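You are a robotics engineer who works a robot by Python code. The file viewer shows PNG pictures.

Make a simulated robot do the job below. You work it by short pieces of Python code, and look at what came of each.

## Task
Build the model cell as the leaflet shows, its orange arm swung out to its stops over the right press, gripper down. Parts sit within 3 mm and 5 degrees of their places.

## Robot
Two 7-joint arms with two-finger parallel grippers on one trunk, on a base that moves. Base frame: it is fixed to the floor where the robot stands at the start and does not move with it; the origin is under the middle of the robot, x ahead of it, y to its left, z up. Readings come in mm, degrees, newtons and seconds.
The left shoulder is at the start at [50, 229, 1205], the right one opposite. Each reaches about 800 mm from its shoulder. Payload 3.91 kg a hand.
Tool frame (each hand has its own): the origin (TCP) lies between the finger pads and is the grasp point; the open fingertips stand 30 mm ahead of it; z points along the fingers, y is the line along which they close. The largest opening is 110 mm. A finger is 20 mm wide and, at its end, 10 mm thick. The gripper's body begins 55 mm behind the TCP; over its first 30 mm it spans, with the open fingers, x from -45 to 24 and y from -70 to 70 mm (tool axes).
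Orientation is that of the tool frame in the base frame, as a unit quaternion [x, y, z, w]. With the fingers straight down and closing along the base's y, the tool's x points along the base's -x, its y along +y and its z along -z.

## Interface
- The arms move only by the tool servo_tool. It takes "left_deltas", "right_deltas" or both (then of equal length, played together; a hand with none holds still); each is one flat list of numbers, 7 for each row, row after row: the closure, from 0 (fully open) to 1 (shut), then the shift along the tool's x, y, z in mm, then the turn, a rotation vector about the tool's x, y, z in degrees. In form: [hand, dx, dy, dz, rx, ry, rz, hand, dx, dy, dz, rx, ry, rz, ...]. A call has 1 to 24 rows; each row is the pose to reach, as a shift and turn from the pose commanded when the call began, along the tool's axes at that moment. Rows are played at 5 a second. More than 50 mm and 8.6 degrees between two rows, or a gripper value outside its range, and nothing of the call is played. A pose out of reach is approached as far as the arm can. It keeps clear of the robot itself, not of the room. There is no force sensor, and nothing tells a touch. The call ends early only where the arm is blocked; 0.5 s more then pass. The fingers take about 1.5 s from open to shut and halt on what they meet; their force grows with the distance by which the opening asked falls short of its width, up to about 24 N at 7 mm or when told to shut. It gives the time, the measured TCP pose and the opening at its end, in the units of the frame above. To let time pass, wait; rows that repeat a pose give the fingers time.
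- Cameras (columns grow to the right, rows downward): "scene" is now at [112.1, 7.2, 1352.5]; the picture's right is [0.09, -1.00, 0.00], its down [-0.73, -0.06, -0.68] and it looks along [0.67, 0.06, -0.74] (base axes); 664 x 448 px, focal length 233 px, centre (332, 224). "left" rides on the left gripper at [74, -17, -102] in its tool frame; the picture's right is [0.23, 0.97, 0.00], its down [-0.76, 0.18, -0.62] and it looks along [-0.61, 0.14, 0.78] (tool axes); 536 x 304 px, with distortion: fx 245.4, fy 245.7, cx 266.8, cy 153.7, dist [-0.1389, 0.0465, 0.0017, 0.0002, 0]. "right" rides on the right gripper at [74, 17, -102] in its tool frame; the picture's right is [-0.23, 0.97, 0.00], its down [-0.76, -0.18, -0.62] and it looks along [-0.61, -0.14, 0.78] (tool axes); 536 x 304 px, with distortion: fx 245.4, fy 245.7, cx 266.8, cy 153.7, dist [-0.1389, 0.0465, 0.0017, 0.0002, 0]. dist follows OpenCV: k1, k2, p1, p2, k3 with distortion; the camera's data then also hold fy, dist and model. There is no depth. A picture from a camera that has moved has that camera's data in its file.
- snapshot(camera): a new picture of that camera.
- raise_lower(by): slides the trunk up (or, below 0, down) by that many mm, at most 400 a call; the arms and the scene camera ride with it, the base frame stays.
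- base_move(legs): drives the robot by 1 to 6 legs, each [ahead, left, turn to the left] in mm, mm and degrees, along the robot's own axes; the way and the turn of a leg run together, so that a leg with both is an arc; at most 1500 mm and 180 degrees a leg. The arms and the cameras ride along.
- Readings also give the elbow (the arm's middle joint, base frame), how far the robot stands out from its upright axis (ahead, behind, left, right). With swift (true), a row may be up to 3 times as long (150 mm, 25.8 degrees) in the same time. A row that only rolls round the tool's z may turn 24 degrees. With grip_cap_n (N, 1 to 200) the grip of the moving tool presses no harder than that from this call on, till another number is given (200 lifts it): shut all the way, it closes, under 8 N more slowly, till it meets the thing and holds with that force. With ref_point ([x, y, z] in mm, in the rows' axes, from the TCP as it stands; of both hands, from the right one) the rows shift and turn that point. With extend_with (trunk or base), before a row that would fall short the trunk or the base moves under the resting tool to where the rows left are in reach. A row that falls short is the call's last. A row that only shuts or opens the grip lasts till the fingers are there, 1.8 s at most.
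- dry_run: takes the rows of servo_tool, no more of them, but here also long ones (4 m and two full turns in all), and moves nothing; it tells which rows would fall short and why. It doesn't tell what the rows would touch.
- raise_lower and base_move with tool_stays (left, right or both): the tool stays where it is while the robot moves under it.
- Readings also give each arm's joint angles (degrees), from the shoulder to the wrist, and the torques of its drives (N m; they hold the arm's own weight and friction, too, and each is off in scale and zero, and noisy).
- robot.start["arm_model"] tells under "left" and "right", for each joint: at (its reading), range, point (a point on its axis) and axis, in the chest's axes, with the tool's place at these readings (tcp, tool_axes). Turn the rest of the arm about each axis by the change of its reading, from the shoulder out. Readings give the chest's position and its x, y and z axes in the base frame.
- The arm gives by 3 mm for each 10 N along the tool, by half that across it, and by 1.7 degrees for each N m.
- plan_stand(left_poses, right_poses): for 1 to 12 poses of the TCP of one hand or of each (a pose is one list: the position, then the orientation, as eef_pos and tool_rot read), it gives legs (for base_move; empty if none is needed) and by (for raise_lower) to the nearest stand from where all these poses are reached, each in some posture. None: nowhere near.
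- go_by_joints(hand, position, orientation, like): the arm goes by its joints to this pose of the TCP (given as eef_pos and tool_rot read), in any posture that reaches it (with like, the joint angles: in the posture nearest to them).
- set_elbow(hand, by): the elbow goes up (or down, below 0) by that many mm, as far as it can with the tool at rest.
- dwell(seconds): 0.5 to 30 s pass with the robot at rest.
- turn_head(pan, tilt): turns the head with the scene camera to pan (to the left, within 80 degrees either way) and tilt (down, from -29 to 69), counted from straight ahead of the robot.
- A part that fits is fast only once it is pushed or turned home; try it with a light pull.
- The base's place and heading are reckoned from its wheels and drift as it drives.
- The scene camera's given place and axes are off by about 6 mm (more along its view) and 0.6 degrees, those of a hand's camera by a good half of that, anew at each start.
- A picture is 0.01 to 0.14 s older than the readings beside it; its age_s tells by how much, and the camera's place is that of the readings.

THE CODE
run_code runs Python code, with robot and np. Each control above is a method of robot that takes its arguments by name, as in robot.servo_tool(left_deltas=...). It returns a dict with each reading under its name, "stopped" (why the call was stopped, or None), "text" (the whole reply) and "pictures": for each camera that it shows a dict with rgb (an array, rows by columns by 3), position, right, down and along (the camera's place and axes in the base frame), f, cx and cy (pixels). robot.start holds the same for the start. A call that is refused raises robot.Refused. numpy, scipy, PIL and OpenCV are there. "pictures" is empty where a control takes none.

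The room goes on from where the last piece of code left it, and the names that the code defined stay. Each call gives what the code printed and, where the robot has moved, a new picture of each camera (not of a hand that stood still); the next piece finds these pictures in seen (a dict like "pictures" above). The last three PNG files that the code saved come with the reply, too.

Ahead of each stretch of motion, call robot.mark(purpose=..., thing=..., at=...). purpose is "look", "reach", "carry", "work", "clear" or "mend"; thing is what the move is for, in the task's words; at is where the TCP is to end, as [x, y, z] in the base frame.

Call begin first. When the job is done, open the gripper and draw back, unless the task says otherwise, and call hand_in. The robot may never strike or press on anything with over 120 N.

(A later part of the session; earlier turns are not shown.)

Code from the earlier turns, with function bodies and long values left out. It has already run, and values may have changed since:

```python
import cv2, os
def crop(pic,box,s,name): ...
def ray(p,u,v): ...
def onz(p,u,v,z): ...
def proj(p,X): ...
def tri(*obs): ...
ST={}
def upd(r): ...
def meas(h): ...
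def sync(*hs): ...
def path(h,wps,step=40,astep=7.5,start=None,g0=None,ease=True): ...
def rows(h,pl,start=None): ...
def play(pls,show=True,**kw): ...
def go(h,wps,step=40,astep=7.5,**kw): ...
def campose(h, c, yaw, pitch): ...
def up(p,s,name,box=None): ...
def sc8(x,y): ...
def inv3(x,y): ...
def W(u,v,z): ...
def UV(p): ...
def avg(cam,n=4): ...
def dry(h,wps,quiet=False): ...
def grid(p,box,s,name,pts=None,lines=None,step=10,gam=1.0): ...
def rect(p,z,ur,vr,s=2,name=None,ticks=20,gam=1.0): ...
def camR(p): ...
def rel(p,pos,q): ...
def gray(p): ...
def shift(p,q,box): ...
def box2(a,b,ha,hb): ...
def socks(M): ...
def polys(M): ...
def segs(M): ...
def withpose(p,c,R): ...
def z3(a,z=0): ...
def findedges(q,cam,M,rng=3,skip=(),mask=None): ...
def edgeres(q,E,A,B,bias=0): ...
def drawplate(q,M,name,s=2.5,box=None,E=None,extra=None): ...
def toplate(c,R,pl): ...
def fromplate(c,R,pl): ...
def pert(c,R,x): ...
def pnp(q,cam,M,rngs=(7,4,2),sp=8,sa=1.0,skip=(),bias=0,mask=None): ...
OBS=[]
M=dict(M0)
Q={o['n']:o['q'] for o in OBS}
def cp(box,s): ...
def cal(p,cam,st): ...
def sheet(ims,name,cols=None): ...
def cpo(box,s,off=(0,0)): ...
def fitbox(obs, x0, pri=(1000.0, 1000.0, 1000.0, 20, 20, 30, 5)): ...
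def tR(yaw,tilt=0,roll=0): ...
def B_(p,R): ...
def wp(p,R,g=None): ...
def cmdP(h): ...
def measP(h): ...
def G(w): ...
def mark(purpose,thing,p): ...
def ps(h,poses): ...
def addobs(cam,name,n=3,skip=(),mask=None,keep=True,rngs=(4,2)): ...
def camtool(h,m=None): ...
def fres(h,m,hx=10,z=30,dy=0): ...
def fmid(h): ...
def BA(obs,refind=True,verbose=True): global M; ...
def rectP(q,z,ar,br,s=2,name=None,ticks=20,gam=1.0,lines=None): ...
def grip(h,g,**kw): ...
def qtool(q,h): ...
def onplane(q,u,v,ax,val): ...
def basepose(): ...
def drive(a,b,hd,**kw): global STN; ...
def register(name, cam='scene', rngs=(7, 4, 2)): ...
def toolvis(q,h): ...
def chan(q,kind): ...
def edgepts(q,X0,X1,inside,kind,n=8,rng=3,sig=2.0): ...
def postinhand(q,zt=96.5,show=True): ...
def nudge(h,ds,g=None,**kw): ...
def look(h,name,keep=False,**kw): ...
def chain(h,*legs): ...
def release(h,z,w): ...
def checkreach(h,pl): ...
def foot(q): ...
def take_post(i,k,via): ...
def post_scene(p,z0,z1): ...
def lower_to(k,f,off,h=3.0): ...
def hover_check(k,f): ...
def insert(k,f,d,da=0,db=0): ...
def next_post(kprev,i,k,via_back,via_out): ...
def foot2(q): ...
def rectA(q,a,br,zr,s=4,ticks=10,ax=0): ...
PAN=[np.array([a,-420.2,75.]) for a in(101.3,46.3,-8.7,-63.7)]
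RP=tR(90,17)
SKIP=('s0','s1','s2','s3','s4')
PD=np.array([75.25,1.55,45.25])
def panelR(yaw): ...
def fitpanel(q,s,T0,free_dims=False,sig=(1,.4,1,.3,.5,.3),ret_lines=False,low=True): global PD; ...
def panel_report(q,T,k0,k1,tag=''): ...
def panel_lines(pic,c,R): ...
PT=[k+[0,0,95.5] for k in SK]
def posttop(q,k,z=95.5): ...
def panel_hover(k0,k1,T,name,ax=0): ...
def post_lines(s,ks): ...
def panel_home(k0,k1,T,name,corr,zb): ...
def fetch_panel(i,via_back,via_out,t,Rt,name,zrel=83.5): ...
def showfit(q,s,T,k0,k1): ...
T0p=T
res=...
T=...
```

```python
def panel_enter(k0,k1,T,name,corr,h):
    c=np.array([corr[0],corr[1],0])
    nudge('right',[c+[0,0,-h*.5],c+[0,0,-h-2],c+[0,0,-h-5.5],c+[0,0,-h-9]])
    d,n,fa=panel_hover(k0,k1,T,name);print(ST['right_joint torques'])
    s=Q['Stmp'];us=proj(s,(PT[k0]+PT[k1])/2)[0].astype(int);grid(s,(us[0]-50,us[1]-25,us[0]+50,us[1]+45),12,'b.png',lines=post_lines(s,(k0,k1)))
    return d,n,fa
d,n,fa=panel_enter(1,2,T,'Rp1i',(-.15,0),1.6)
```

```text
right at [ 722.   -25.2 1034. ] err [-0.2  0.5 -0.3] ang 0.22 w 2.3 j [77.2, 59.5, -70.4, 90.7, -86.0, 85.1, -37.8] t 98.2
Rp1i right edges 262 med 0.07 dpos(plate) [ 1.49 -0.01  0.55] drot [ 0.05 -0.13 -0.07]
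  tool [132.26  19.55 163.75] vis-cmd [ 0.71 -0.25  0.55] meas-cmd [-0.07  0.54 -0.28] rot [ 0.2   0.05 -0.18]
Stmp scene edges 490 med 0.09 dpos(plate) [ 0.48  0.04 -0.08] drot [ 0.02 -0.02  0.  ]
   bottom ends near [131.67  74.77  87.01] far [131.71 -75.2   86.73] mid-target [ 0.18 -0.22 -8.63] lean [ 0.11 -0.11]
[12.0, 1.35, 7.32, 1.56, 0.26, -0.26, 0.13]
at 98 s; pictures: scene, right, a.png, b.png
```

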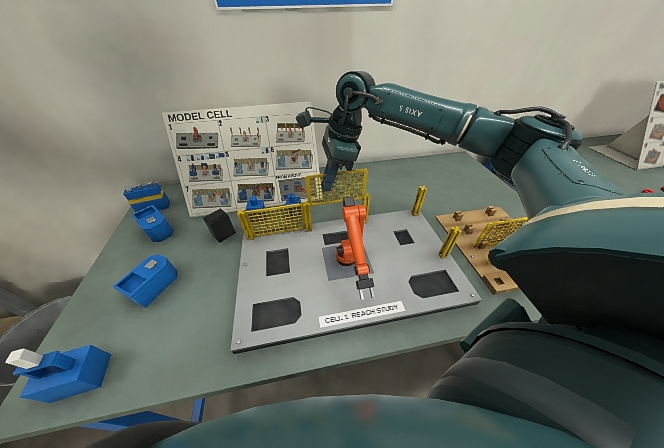

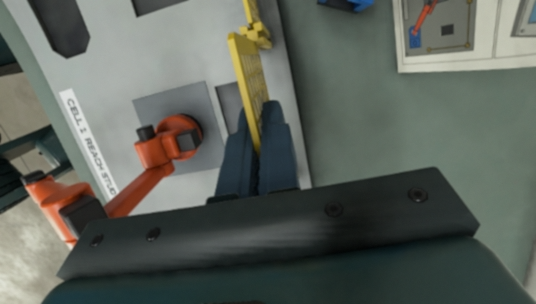

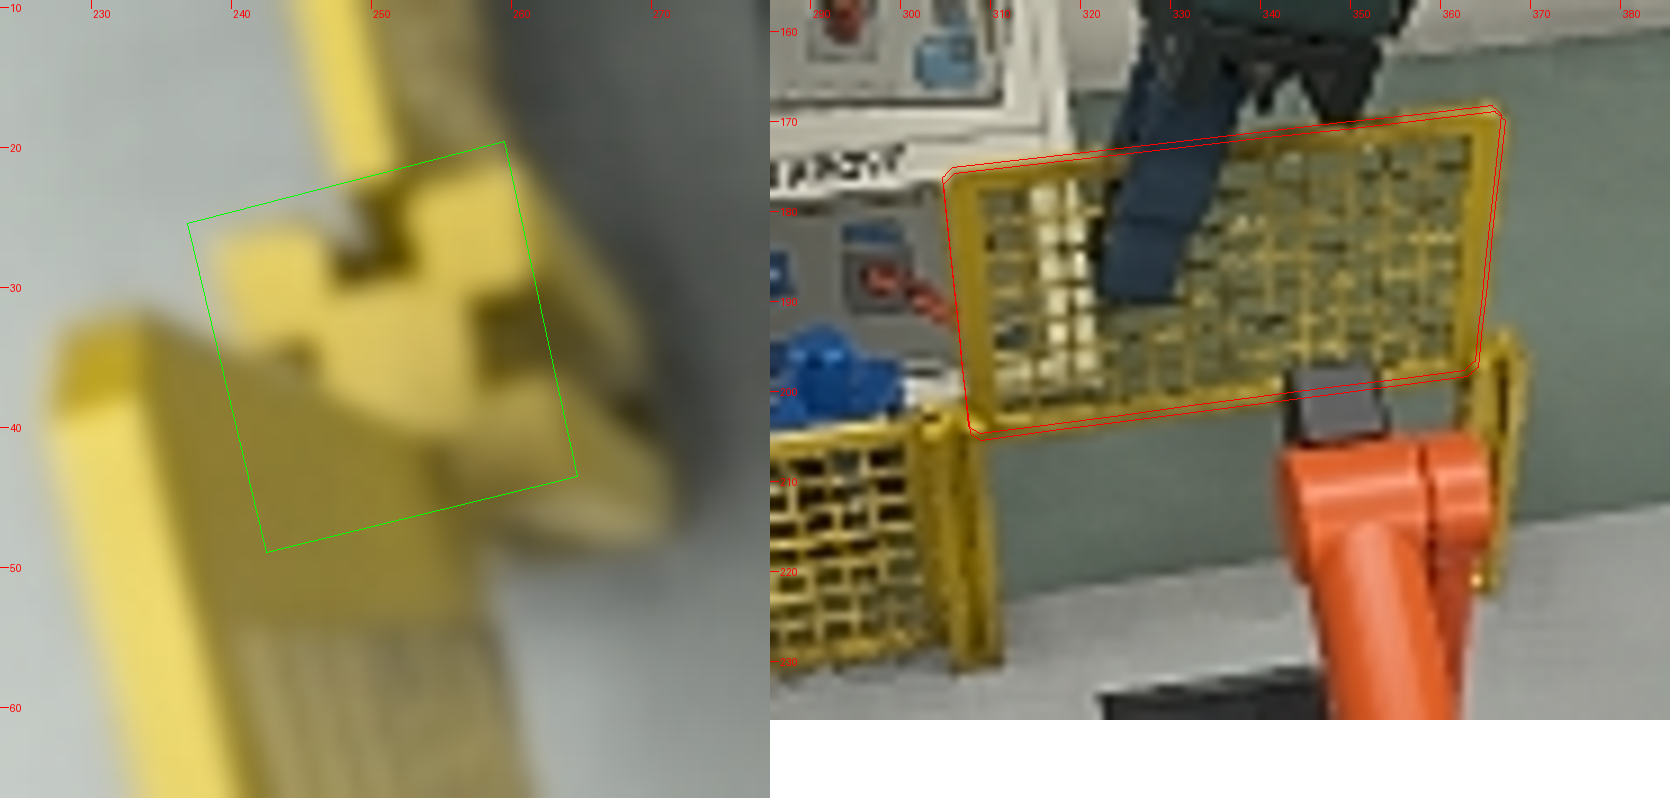

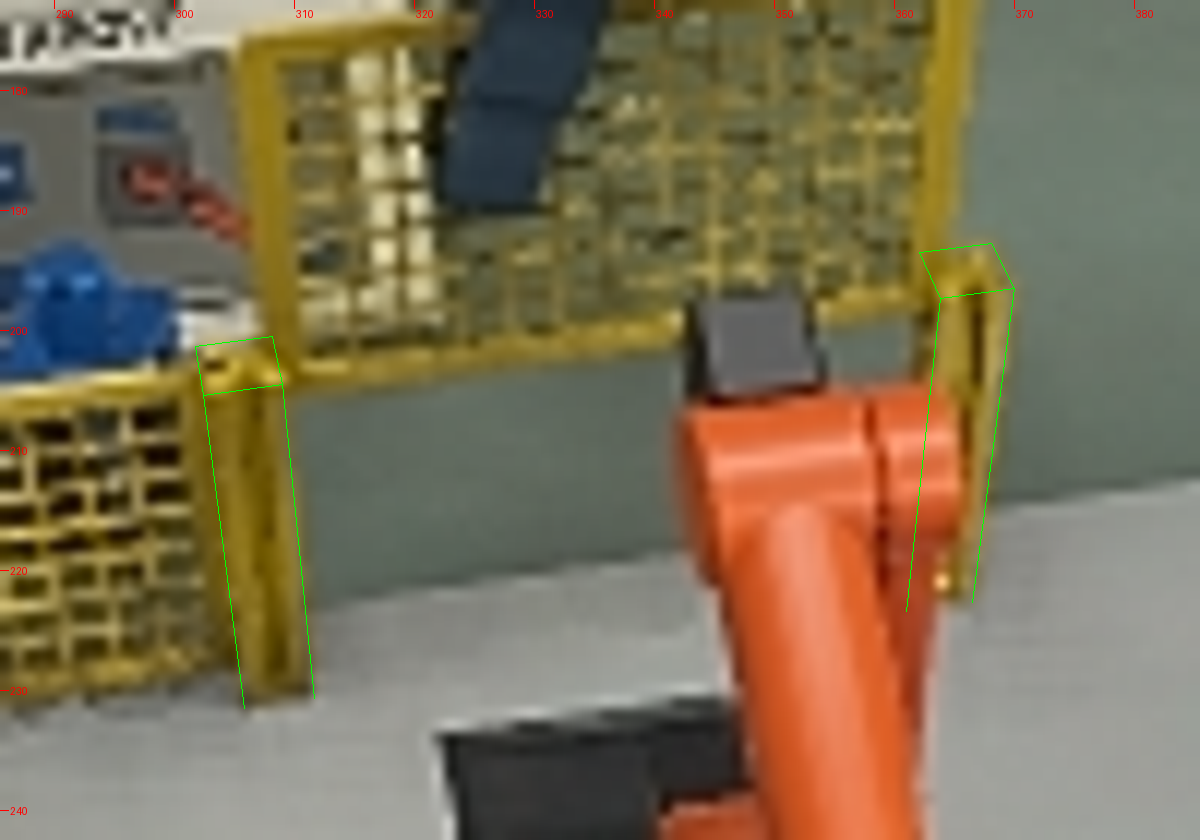

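```python
p=panel_home(1,2,T,'Rp1j',(-.1,0),87.6)
```

```text
right at [721.8 -26.6 955.1] err [-0.3 -0.9  5.9] ang 0.21 w 2.3 j [68.8, 58.7, -72.9, 88.9, -89.9, 75.4, -40.6] t 99.7
Rp1j right edges 169 med 0.08 dpos(plate) [ 1.88  0.22 -2.36] drot [ 0.22 -0.52 -0.2 ]
  tool [132.02  19.62  81.61] vis-cmd [ 0.57 -0.18  3.51] meas-cmd [-0.4  -0.81  5.92] rot [0.32 0.28 0.01]
   bottom ends near [131.35  75.14   5.09] far [131.01 -74.82   4.22] mid-target [ -0.34   0.16 -90.84] lean [ 0.28 -0.34]
[7.32, 0.46, 3.47, 0.78, -0.15, -0.21, 0.0]
Stmp scene edges 470 med 0.09 dpos(plate) [ 1.17  0.37 -0.45] drot [-0.01  0.01 -0.02]
at 100 s; pictures: scene, right, a.png
```

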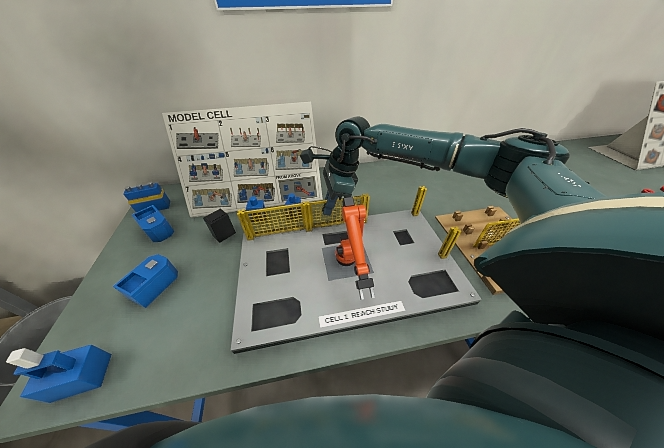

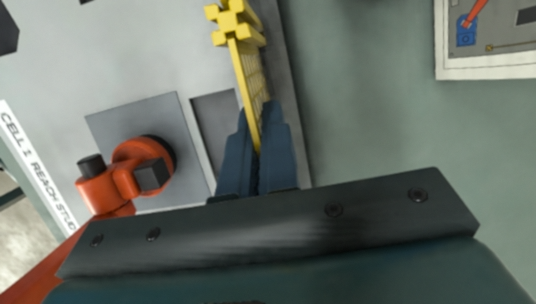

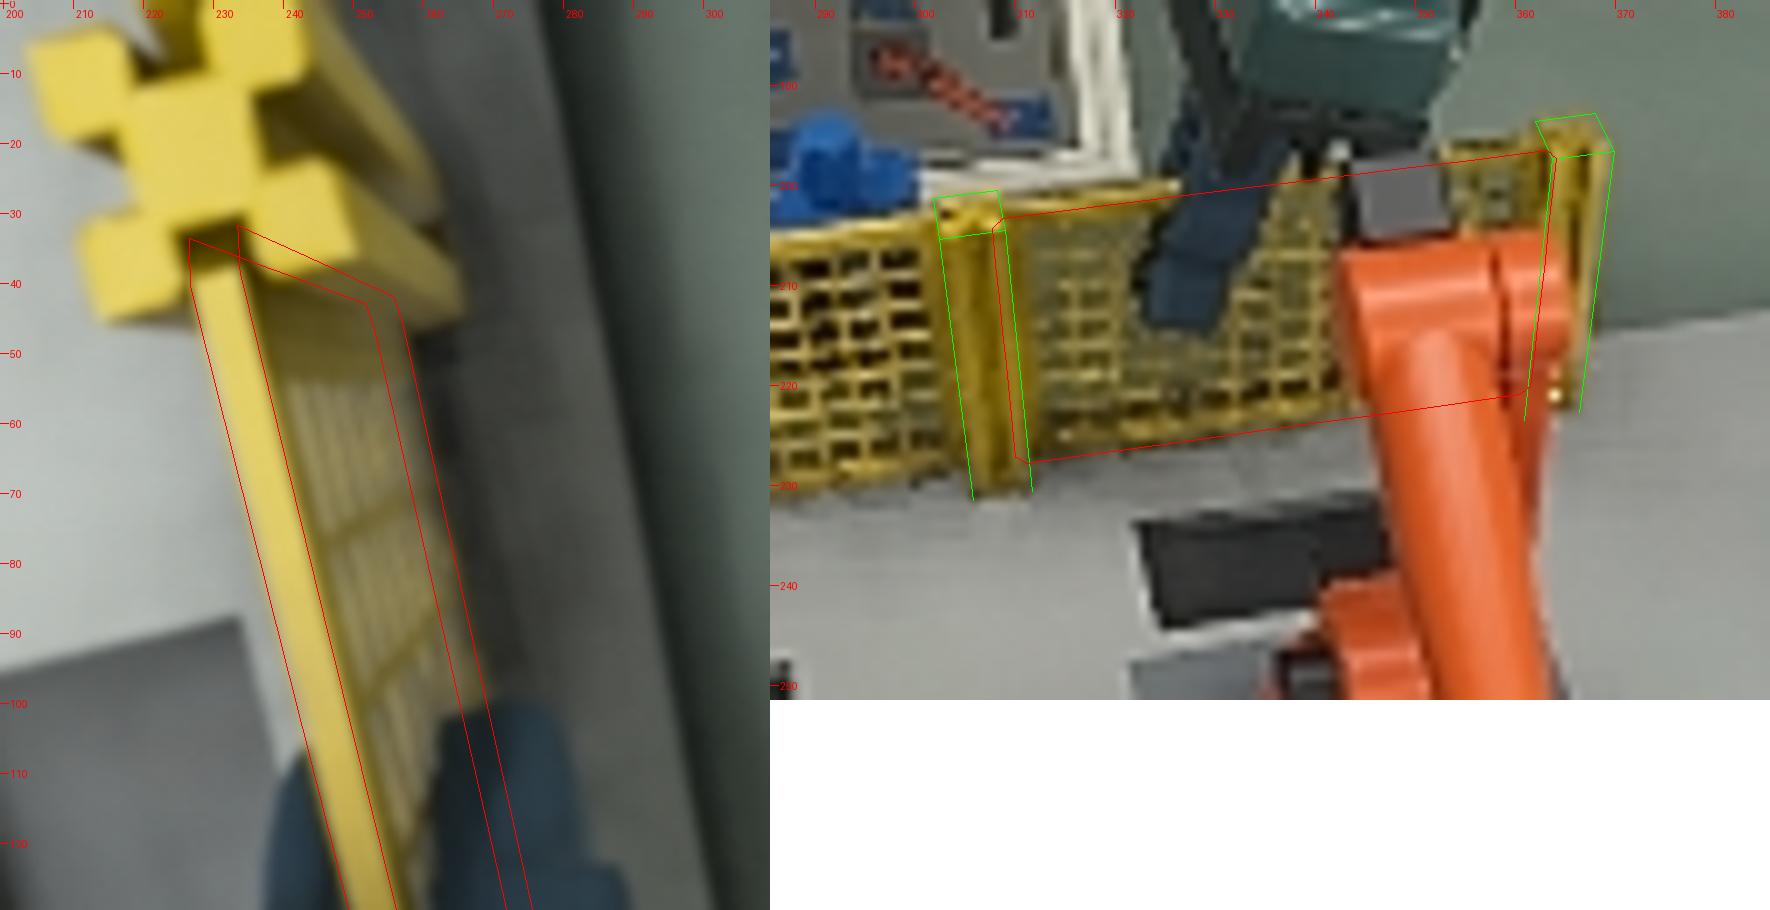

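```python
res=fetch_panel(2,[(128,-30,165),(80,-250,165)],[((0,-365,197),RP),((60,-270,200),RP)],(105,-140,195),RP,'Rp2')
if res:
    q,s=res;T=fitpanel(q,s,T0p,sig=(1,.3,.7,.15,.4,.15));showfit(q,s,T,2,3)
```

```text
right at [ 655.4 -464.   932.2] err [ 0.9 -1.4 -0.9] ang 0.17 w 26.5 j [68.4, 108.5, -95.3, 79.6, -59.8, 69.9, -106.4] t 104.3
Rp2a right edges 0 med None dpos(plate) [0. 0. 0.] drot [0. 0. 0.]
right at [ 655.1 -464.1  932.2] err [ 0.6 -1.5 -0.9] ang 0.17 w 2.6 j [68.4, 108.6, -95.3, 79.7, -59.9, 69.9, -106.3] t 105.0
right at [ 724.5 -187.3 1067.4] err [1.4 0.4 1.3] ang 0.16 w 2.6 j [69.7, 81.8, -60.0, 94.1, -78.1, 90.5, -55.0] t 107.9
Rp2 right edges 259 med 0.07 dpos(plate) [-0.47  0.25  0.01] drot [ 0.08  0.07 -0.01]
  tool [ 105.9  -140.11  195.75] vis-cmd [ 0.9  -0.11  0.75] meas-cmd [1.41 0.17 1.32] rot [ 0.05 -0.03 -0.15]
Stmp scene edges 457 med 0.09 dpos(plate) [-0.4   0.62 -0.83] drot [ 0.14 -0.01 -0.02]
  fit [ 0.23 -0.01  0.68  0.05  0.26 -0.03  0.   -0.    0.  ] res [0.4, 0.4, 0.5, 0.2, 0.5, 1.0, 0.2]
   bottom ends near [105.47 -84.8  119.29] far [ 105.26 -234.77  119.32] mid-target [-26.15   0.47  23.8 ] lean [0.08 0.01]
at 108 s; pictures: scene, right, a.png
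```

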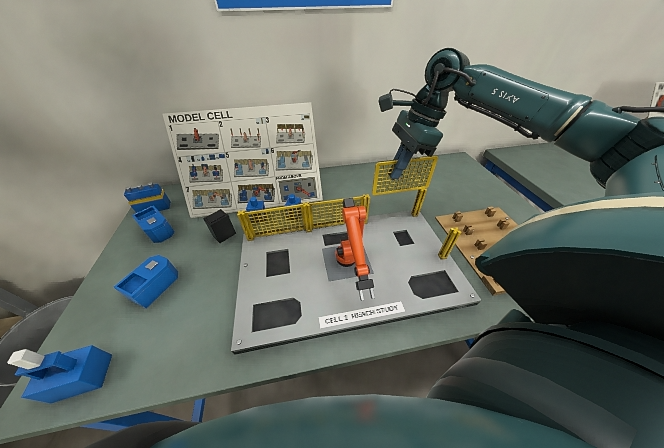

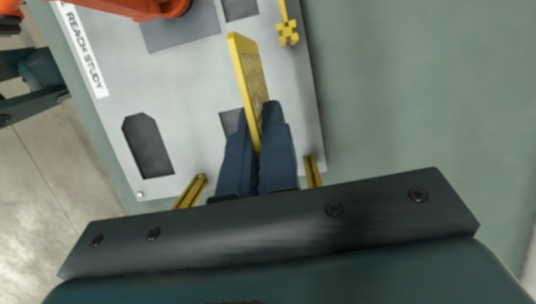

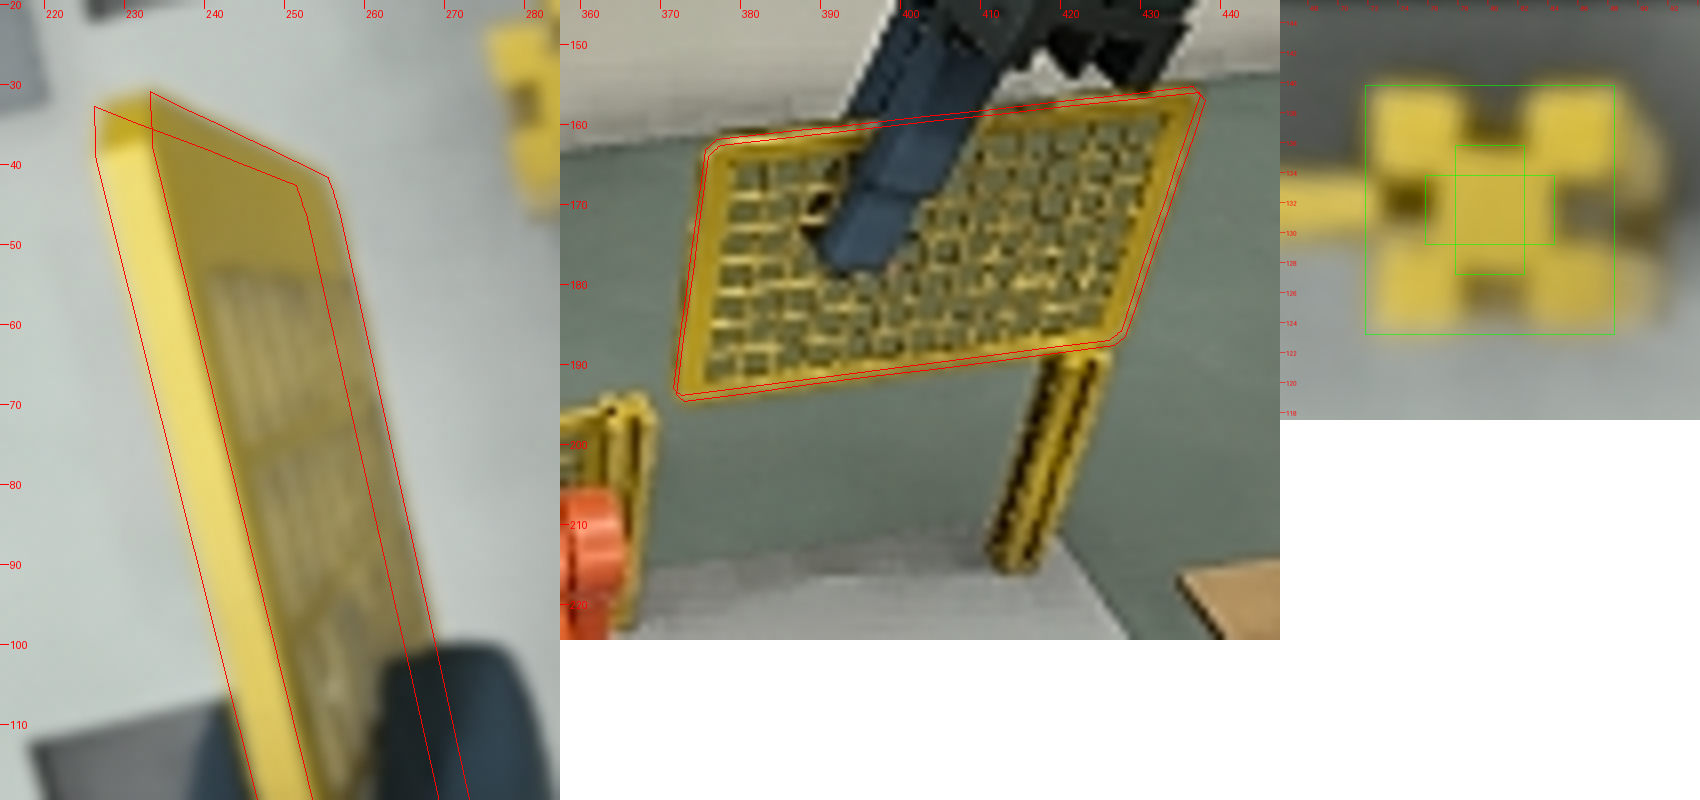

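```python
nudge('right',[(9,-.1,-2),(20,-.2,-7),(25.6,-.3,-14),(25.9,-.3,-20.3)])
d,n,fa=panel_hover(2,3,T,'Rp2h')
```

```text
right at [ 748.7 -185.  1045.4] err [-0.  -1.4 -0.4] ang 0.26 w 2.6 j [68.6, 77.6, -60.7, 87.5, -80.3, 89.3, -58.5] t 109.1
Rp2h right edges 242 med 0.07 dpos(plate) [ 1.41 -0.31  0.95] drot [0.18 0.09 0.07]
  tool [ 132.1  -141.23  175.45] vis-cmd [ 1.2  -0.93  0.75] meas-cmd [-0.25 -1.37 -0.38] rot [ 0.01  0.07 -0.15]
Stmp scene edges 471 med 0.09 dpos(plate) [ 0.63  0.34 -0.1 ] drot [ 0.01  0.   -0.01]
   bottom ends near [131.73 -85.79  99.08] far [ 131.49 -235.76   98.87] mid-target [ 0.09 -0.53  3.48] lean [ 0.04 -0.08]
at 109 s; pictures: scene, right, a.png
```

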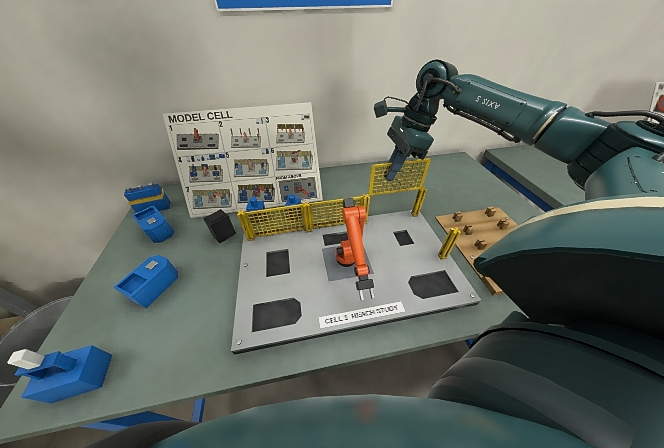

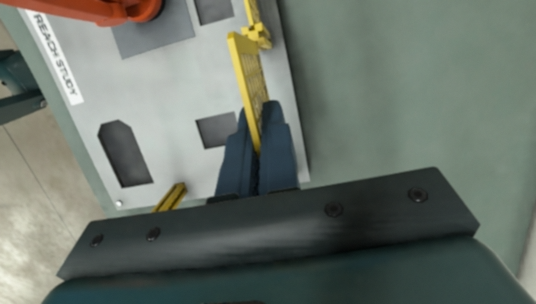

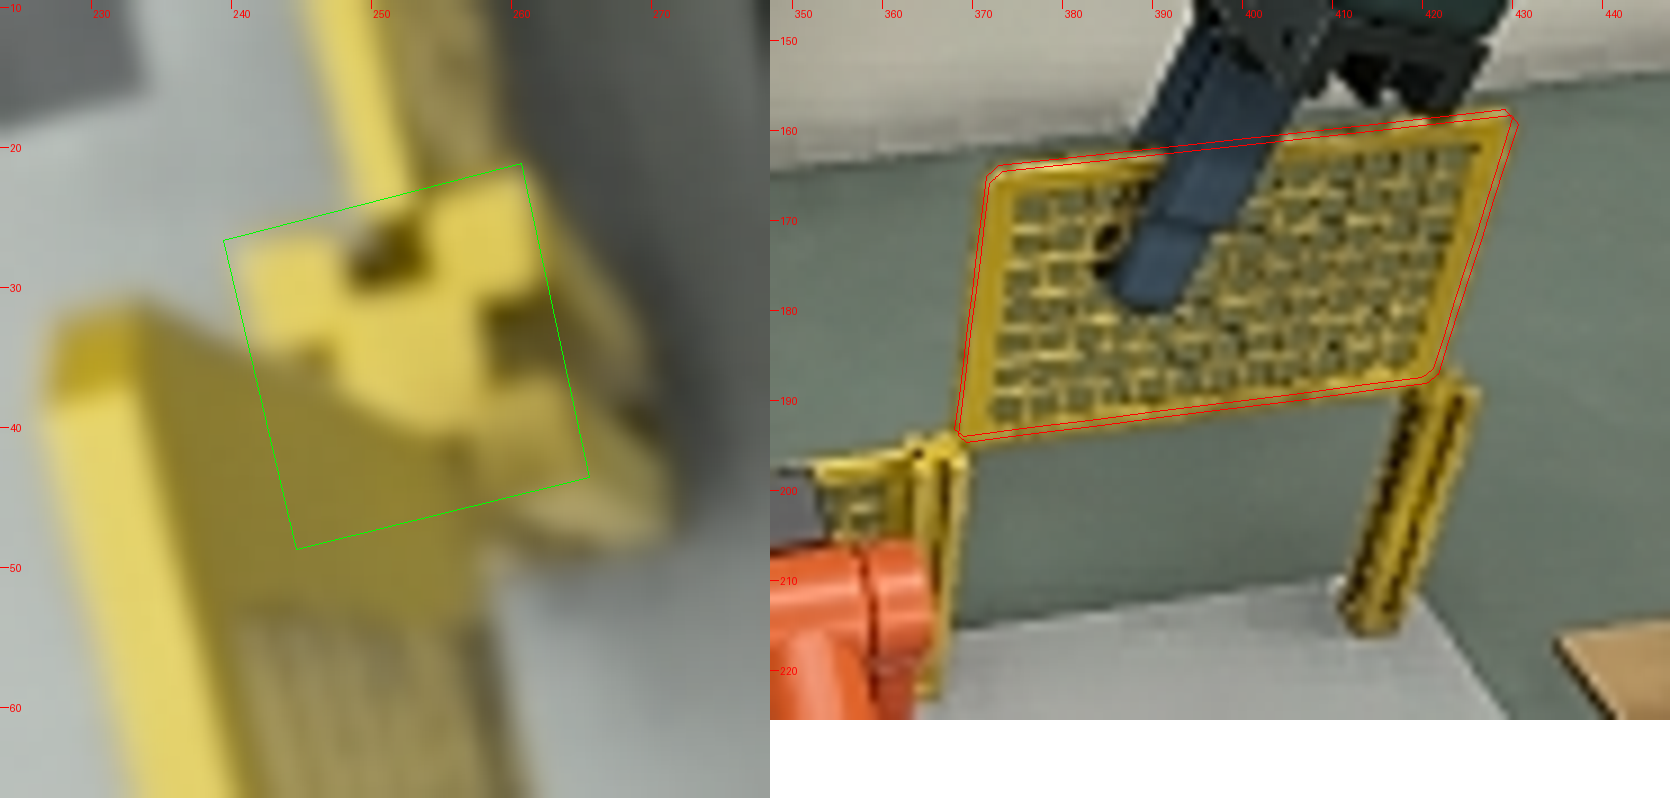

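```python
mark('work','fence panel',(131.5,-140,83))
d,n,fa=panel_enter(2,3,T,'Rp2i',(.05,.3),3.5)
```

```text
right at [ 748.8 -184.3 1032.7] err [ 0.1 -1.  -0.6] ang 0.26 w 2.6 j [67.1, 77.8, -61.3, 87.6, -80.5, 87.4, -58.9] t 110.2
Rp2i right edges 239 med 0.07 dpos(plate) [ 1.3  -0.04  2.2 ] drot [0.11 0.1  0.  ]
  tool [ 131.98 -140.54  163.72] vis-cmd [ 1.03 -0.54  1.52] meas-cmd [-0.08 -1.   -0.58] rot [ 0.03 -0.01 -0.18]
Stmp scene edges 469 med 0.09 dpos(plate) [ 0.49  0.28 -0.2 ] drot [ 0.02  0.   -0.01]
   bottom ends near [131.57 -85.19  87.28] far [ 131.42 -235.16   87.26] mid-target [-0.02  0.07 -8.23] lean [ 0.04 -0.01]
[8.78, 3.82, 7.36, 1.02, 0.31, -0.16, 0.04]
at 110 s; pictures: scene, right, a.png, b.png
```

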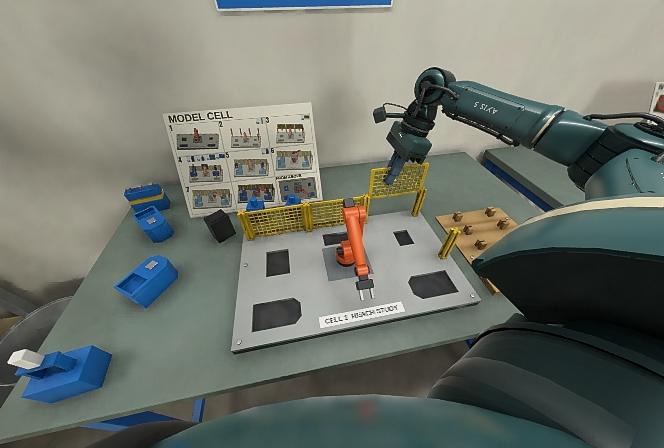

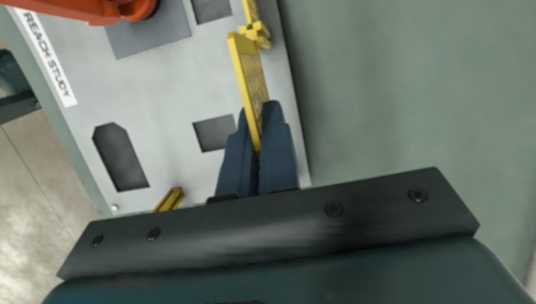

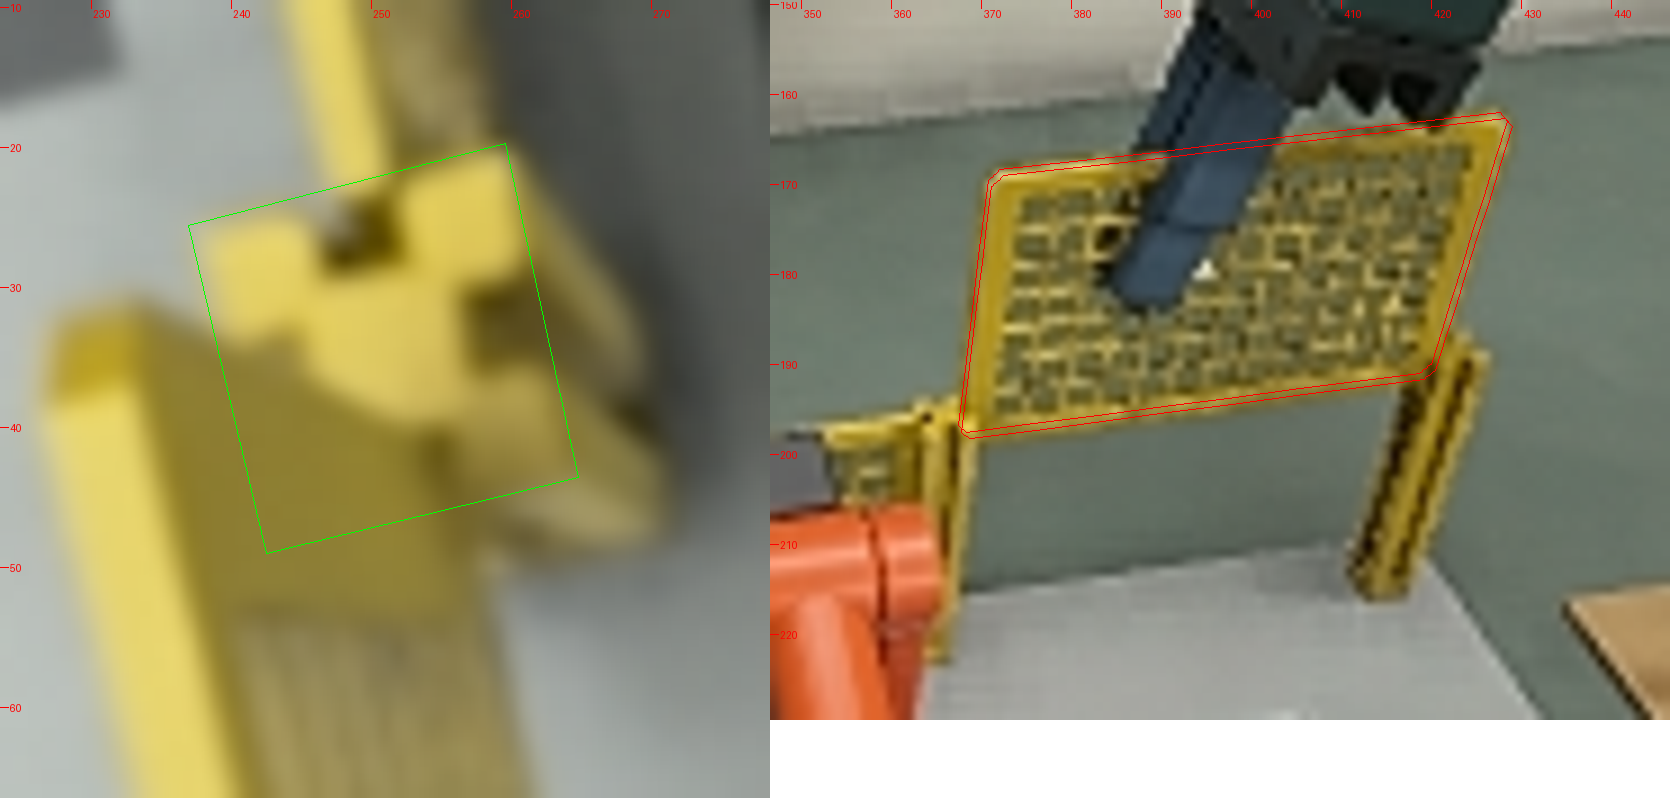

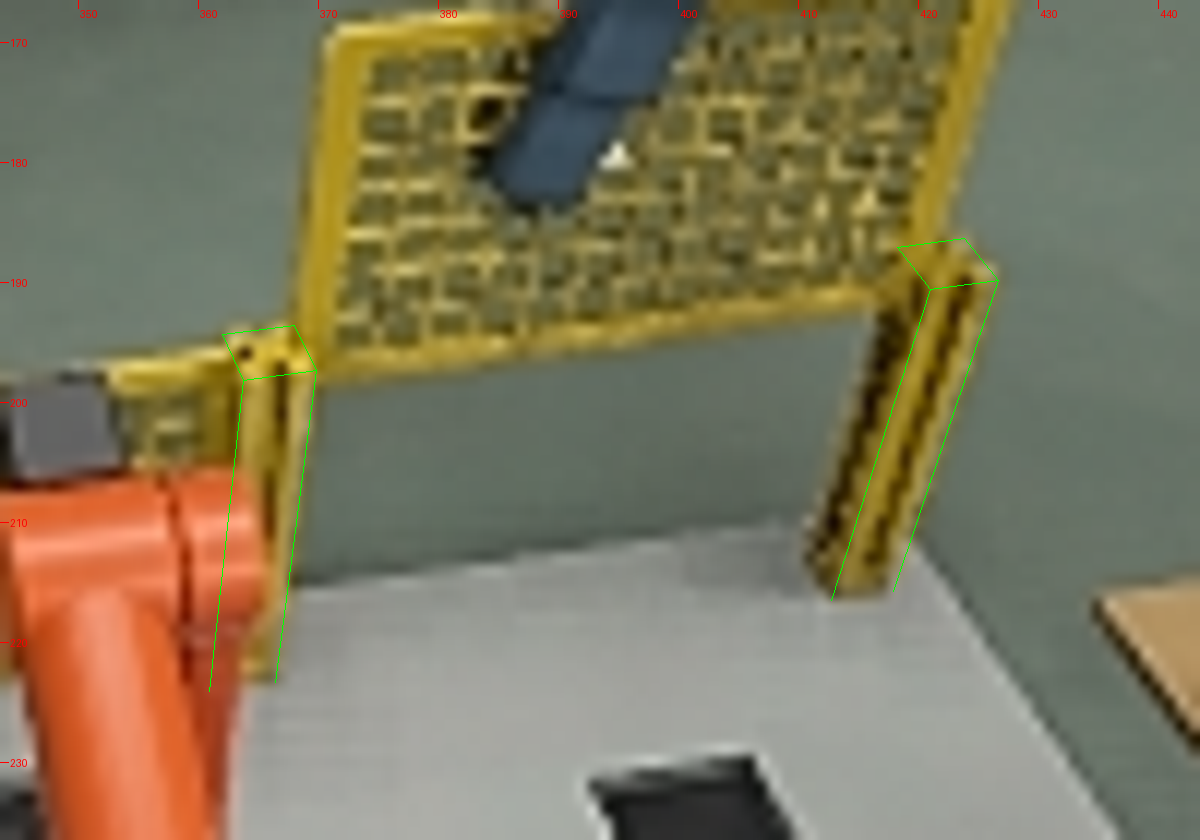

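```python
p=panel_home(2,3,T,'Rp2j',(0,0),86.3);os.replace('a.png','c.png')
RS=tR(0,17)
if p[2]<86:
    res=fetch_panel(3,[(115,-190,168),(30,-310,168)],[((-50,-380,200),tR(80,17)),((60,-280,200),tR(8,17))],(71.5,-266,195),RS,'Rp3')
    if res:
        q,s=res;T=fitpanel(q,s,T0p,sig=(1,.3,.7,.15,.4,.15));showfit(q,s,T,3,4)
```

```text
right at [ 748.3 -184.6  954.8] err [-0.4 -1.3  5.3] ang 0.26 w 2.6 j [58.4, 76.6, -64.6, 85.8, -81.5, 75.7, -62.5] t 111.7
Rp2j right edges 124 med 0.12 dpos(plate) [1.69 2.07 0.59] drot [-0.2   0.15  0.05]
  tool [ 132.09 -139.74   84.61] vis-cmd [1.14 0.26 6.21] meas-cmd [-0.63 -1.21  5.32] rot [-0.13 -0.3  -0.22]
   bottom ends near [131.9  -84.79   7.89] far [ 131.72 -234.76    8.64] mid-target [  0.3    0.47 -87.24] lean [-0.12  0.29]
[4.91, 2.55, 4.26, 0.67, -0.05, -0.27, 0.05]
Stmp scene edges 427 med 0.09 dpos(plate) [ 1.08  0.19 -0.37] drot [-0.01  0.   -0.02]
right at [ 600.5 -472.1  932.6] err [ 0.2 -0.2 -0.5] ang 0.21 w 26.1 j [70.4, 117.7, -100.0, 89.5, -61.3, 66.9, -107.1] t 115.9
Rp3a right edges 0 med None dpos(plate) [0. 0. 0.] drot [0. 0. 0.]
right at [ 600.4 -472.2  932.6] err [ 0.1 -0.3 -0.5] ang 0.21 w 2.6 j [70.4, 117.7, -99.9, 89.5, -61.3, 66.9, -107.1] t 116.6
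right at [ 712.  -318.2 1064.6] err [ 0.5 -0.6 -1.5] ang 0.52 w 2.4 j [41.4, 110.9, -47.4, 109.1, -84.5, 65.6, 28.1] t 120.5
Rp3 right edges 172 med 0.11 dpos(plate) [ 0.43 -0.25 -0.75] drot [-0.   -0.16  0.03]
  tool [  72.24 -267.11  193.73] vis-cmd [ 0.74 -1.11 -1.27] meas-cmd [ 0.36 -0.7  -1.48] rot [0.32 0.42 0.15]
Stmp scene edges 414 med 0.09 dpos(plate) [ 0.78  0.37 -0.08] drot [-0.    0.   -0.02]
  fit [-0.15 -0.8   1.28 -0.05  0.43  0.52  0.    0.    0.  ] res [0.5, 0.2, 0.8, 0.4, 0.4, 1.9, 1.1]
   bottom ends near [ 127.63 -266.57  118.08] far [ -22.33 -267.23  117.37] mid-target [  1.26 -26.53  22.22] lean [-0.27 -0.32]
at 120 s; pictures: scene, right, c.png, a.png
```

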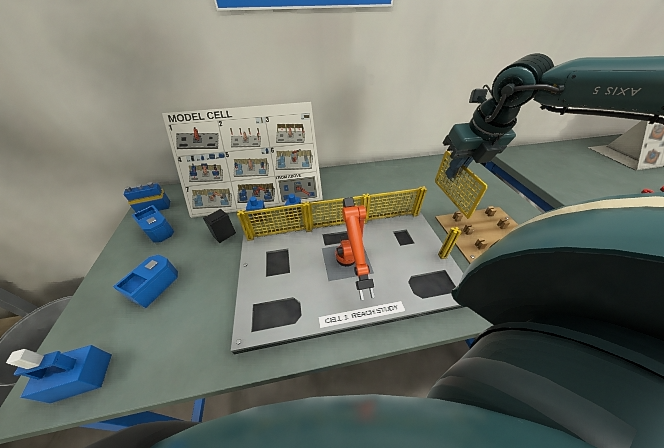

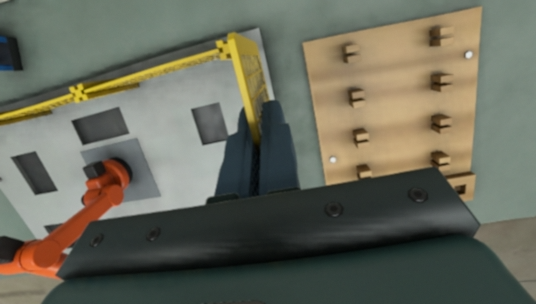

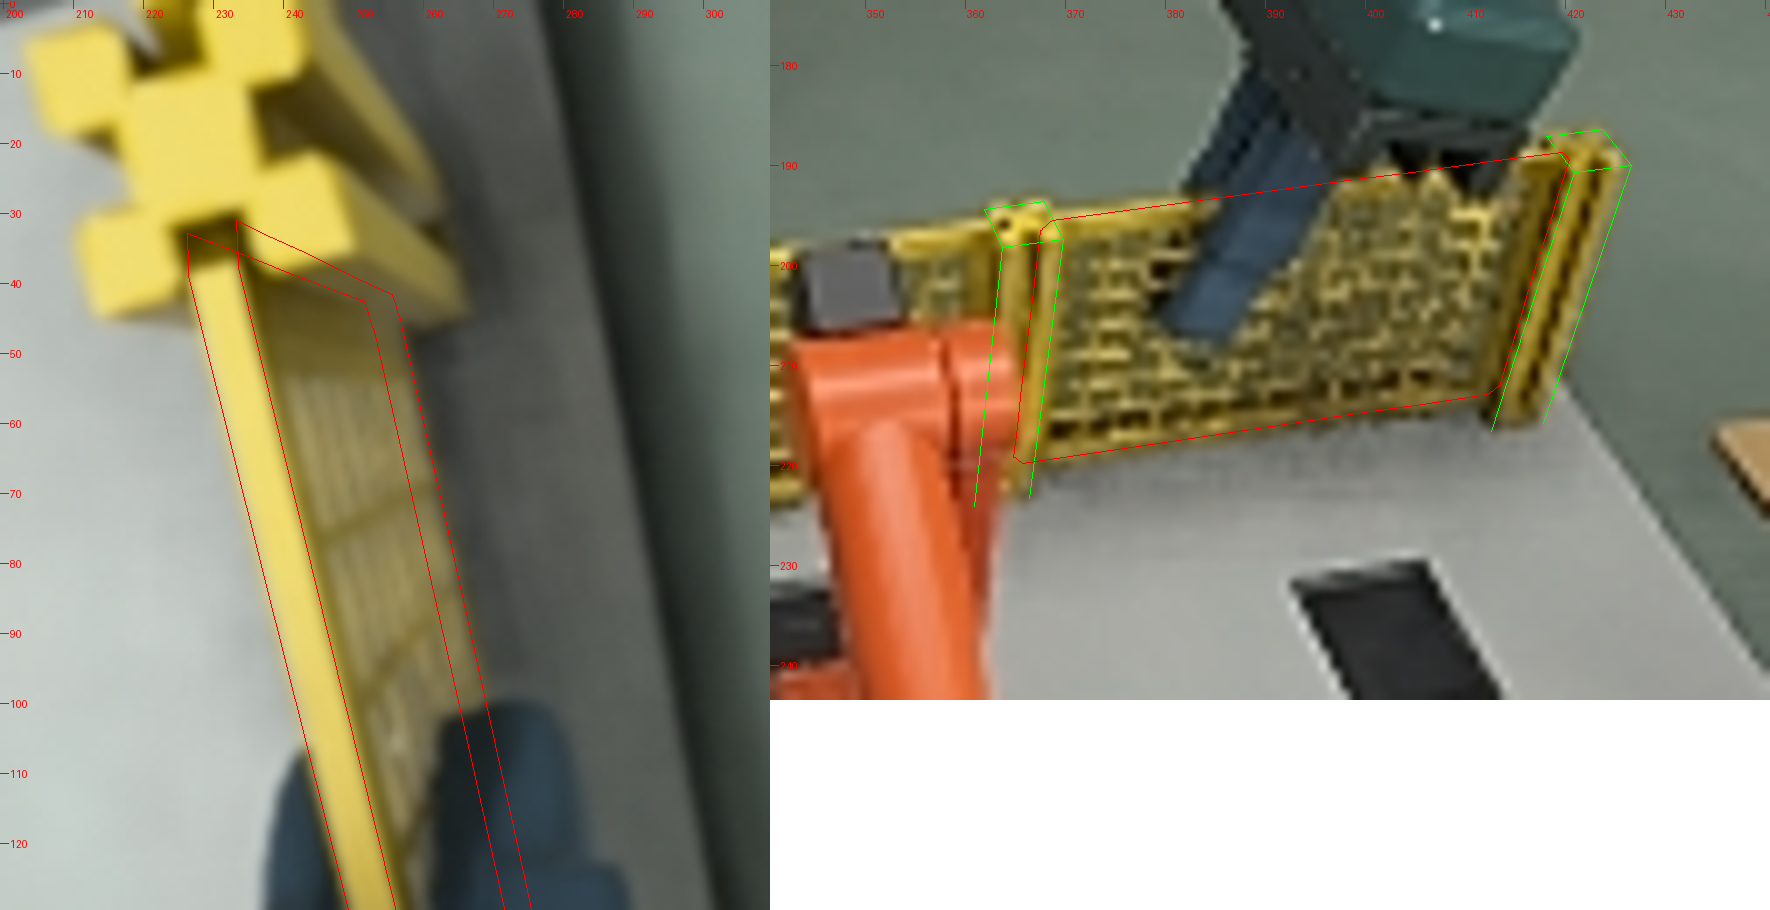

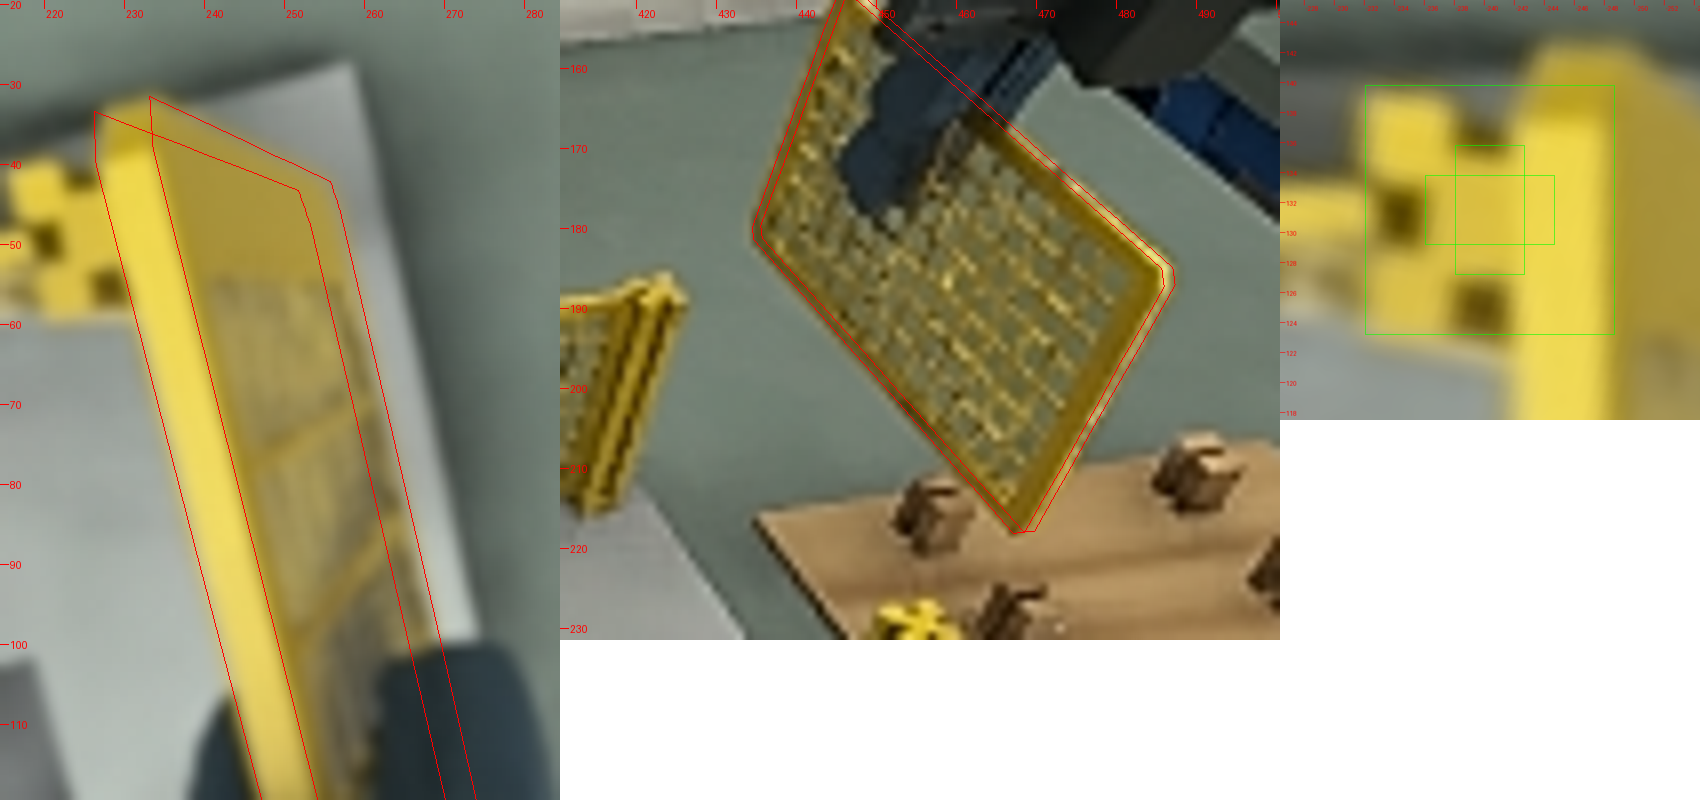

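```python
def pedges(q,T=T0p):
    qt=qtool(q,'right');c,R=T;ql=withpose(q,R.inv().apply(qt['position']-c),R.inv()*camR(qt));L,t,H=PD
    e=edgepts(ql,(L-16,t,H),(L-45,t,H),(L-20,-t,H-5),'yellow',n=6,rng=2.5);a=[onplane(ql,*k[:2],2,H)[1]-t for k in e]
    e=edgepts(ql,(L-5,-t,-H),(L-32,-t,-H),(L-15,-t,0),'yellow',n=6,rng=2.5);b=[onplane(ql,*k[:2],2,-H)[1]+t for k in e]
    e=edgepts(ql,(L,-t,H-8),(L,-t,-H+10),(L-8,-t,0),'yellow',n=5,rng=2.5);c_=[onplane(ql,*k[:2],1,-t)[0]-L for k in e]
    print(np.round(a,2),np.round(b,2),np.round(c_,2))
for n in('Rp0','Rp1','Rp2','Rp3'): pedges(Q[n])
T=pert(*T0p,np.array([0,0,.4,0,.2,0]));panel_report(Q['Rp3'],T,3,4)
drawplate(Q['Rp3'],M,'a.png',4,(0,0,340,230),E=OBS[-1]['E'])
```

```text
[-0.02  0.01 -0.02  0.09  0.13 -0.06] [ 0.17 -0.31 -0.12  0.37 -0.08  0.08] [-0.01 -0.03 -0.02  0.12 -0.09]
[-0.03  0.04 -0.06  0.09  0.1  -0.06] [ 0.3   0.07 -0.12  0.57 -0.53 -0.21] [ 0.16  0.18  0.01  0.06 -0.34]
[-0.03  0.01 -0.12  0.13  0.16  0.04] [ 0.16 -0.1   0.09  0.16  0.08  0.02] [ 0.45  0.42  0.32  0.2  -0.12]
[-0.07 -0.12 -0.19  0.05  0.03 -0.3 ] [ 0.03 -0.3  -0.36 -0.02 -0.39 -0.2 ] [ 0.24  0.06 -0.07 -0.1  -0.28]
   bottom ends near [ 127.98 -266.4   117.51] far [ -21.99 -265.71  116.2 ] mid-target [  1.61 -25.69  21.35] lean [-0.5  -0.37]
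at 120 s; pictures: a.png
```

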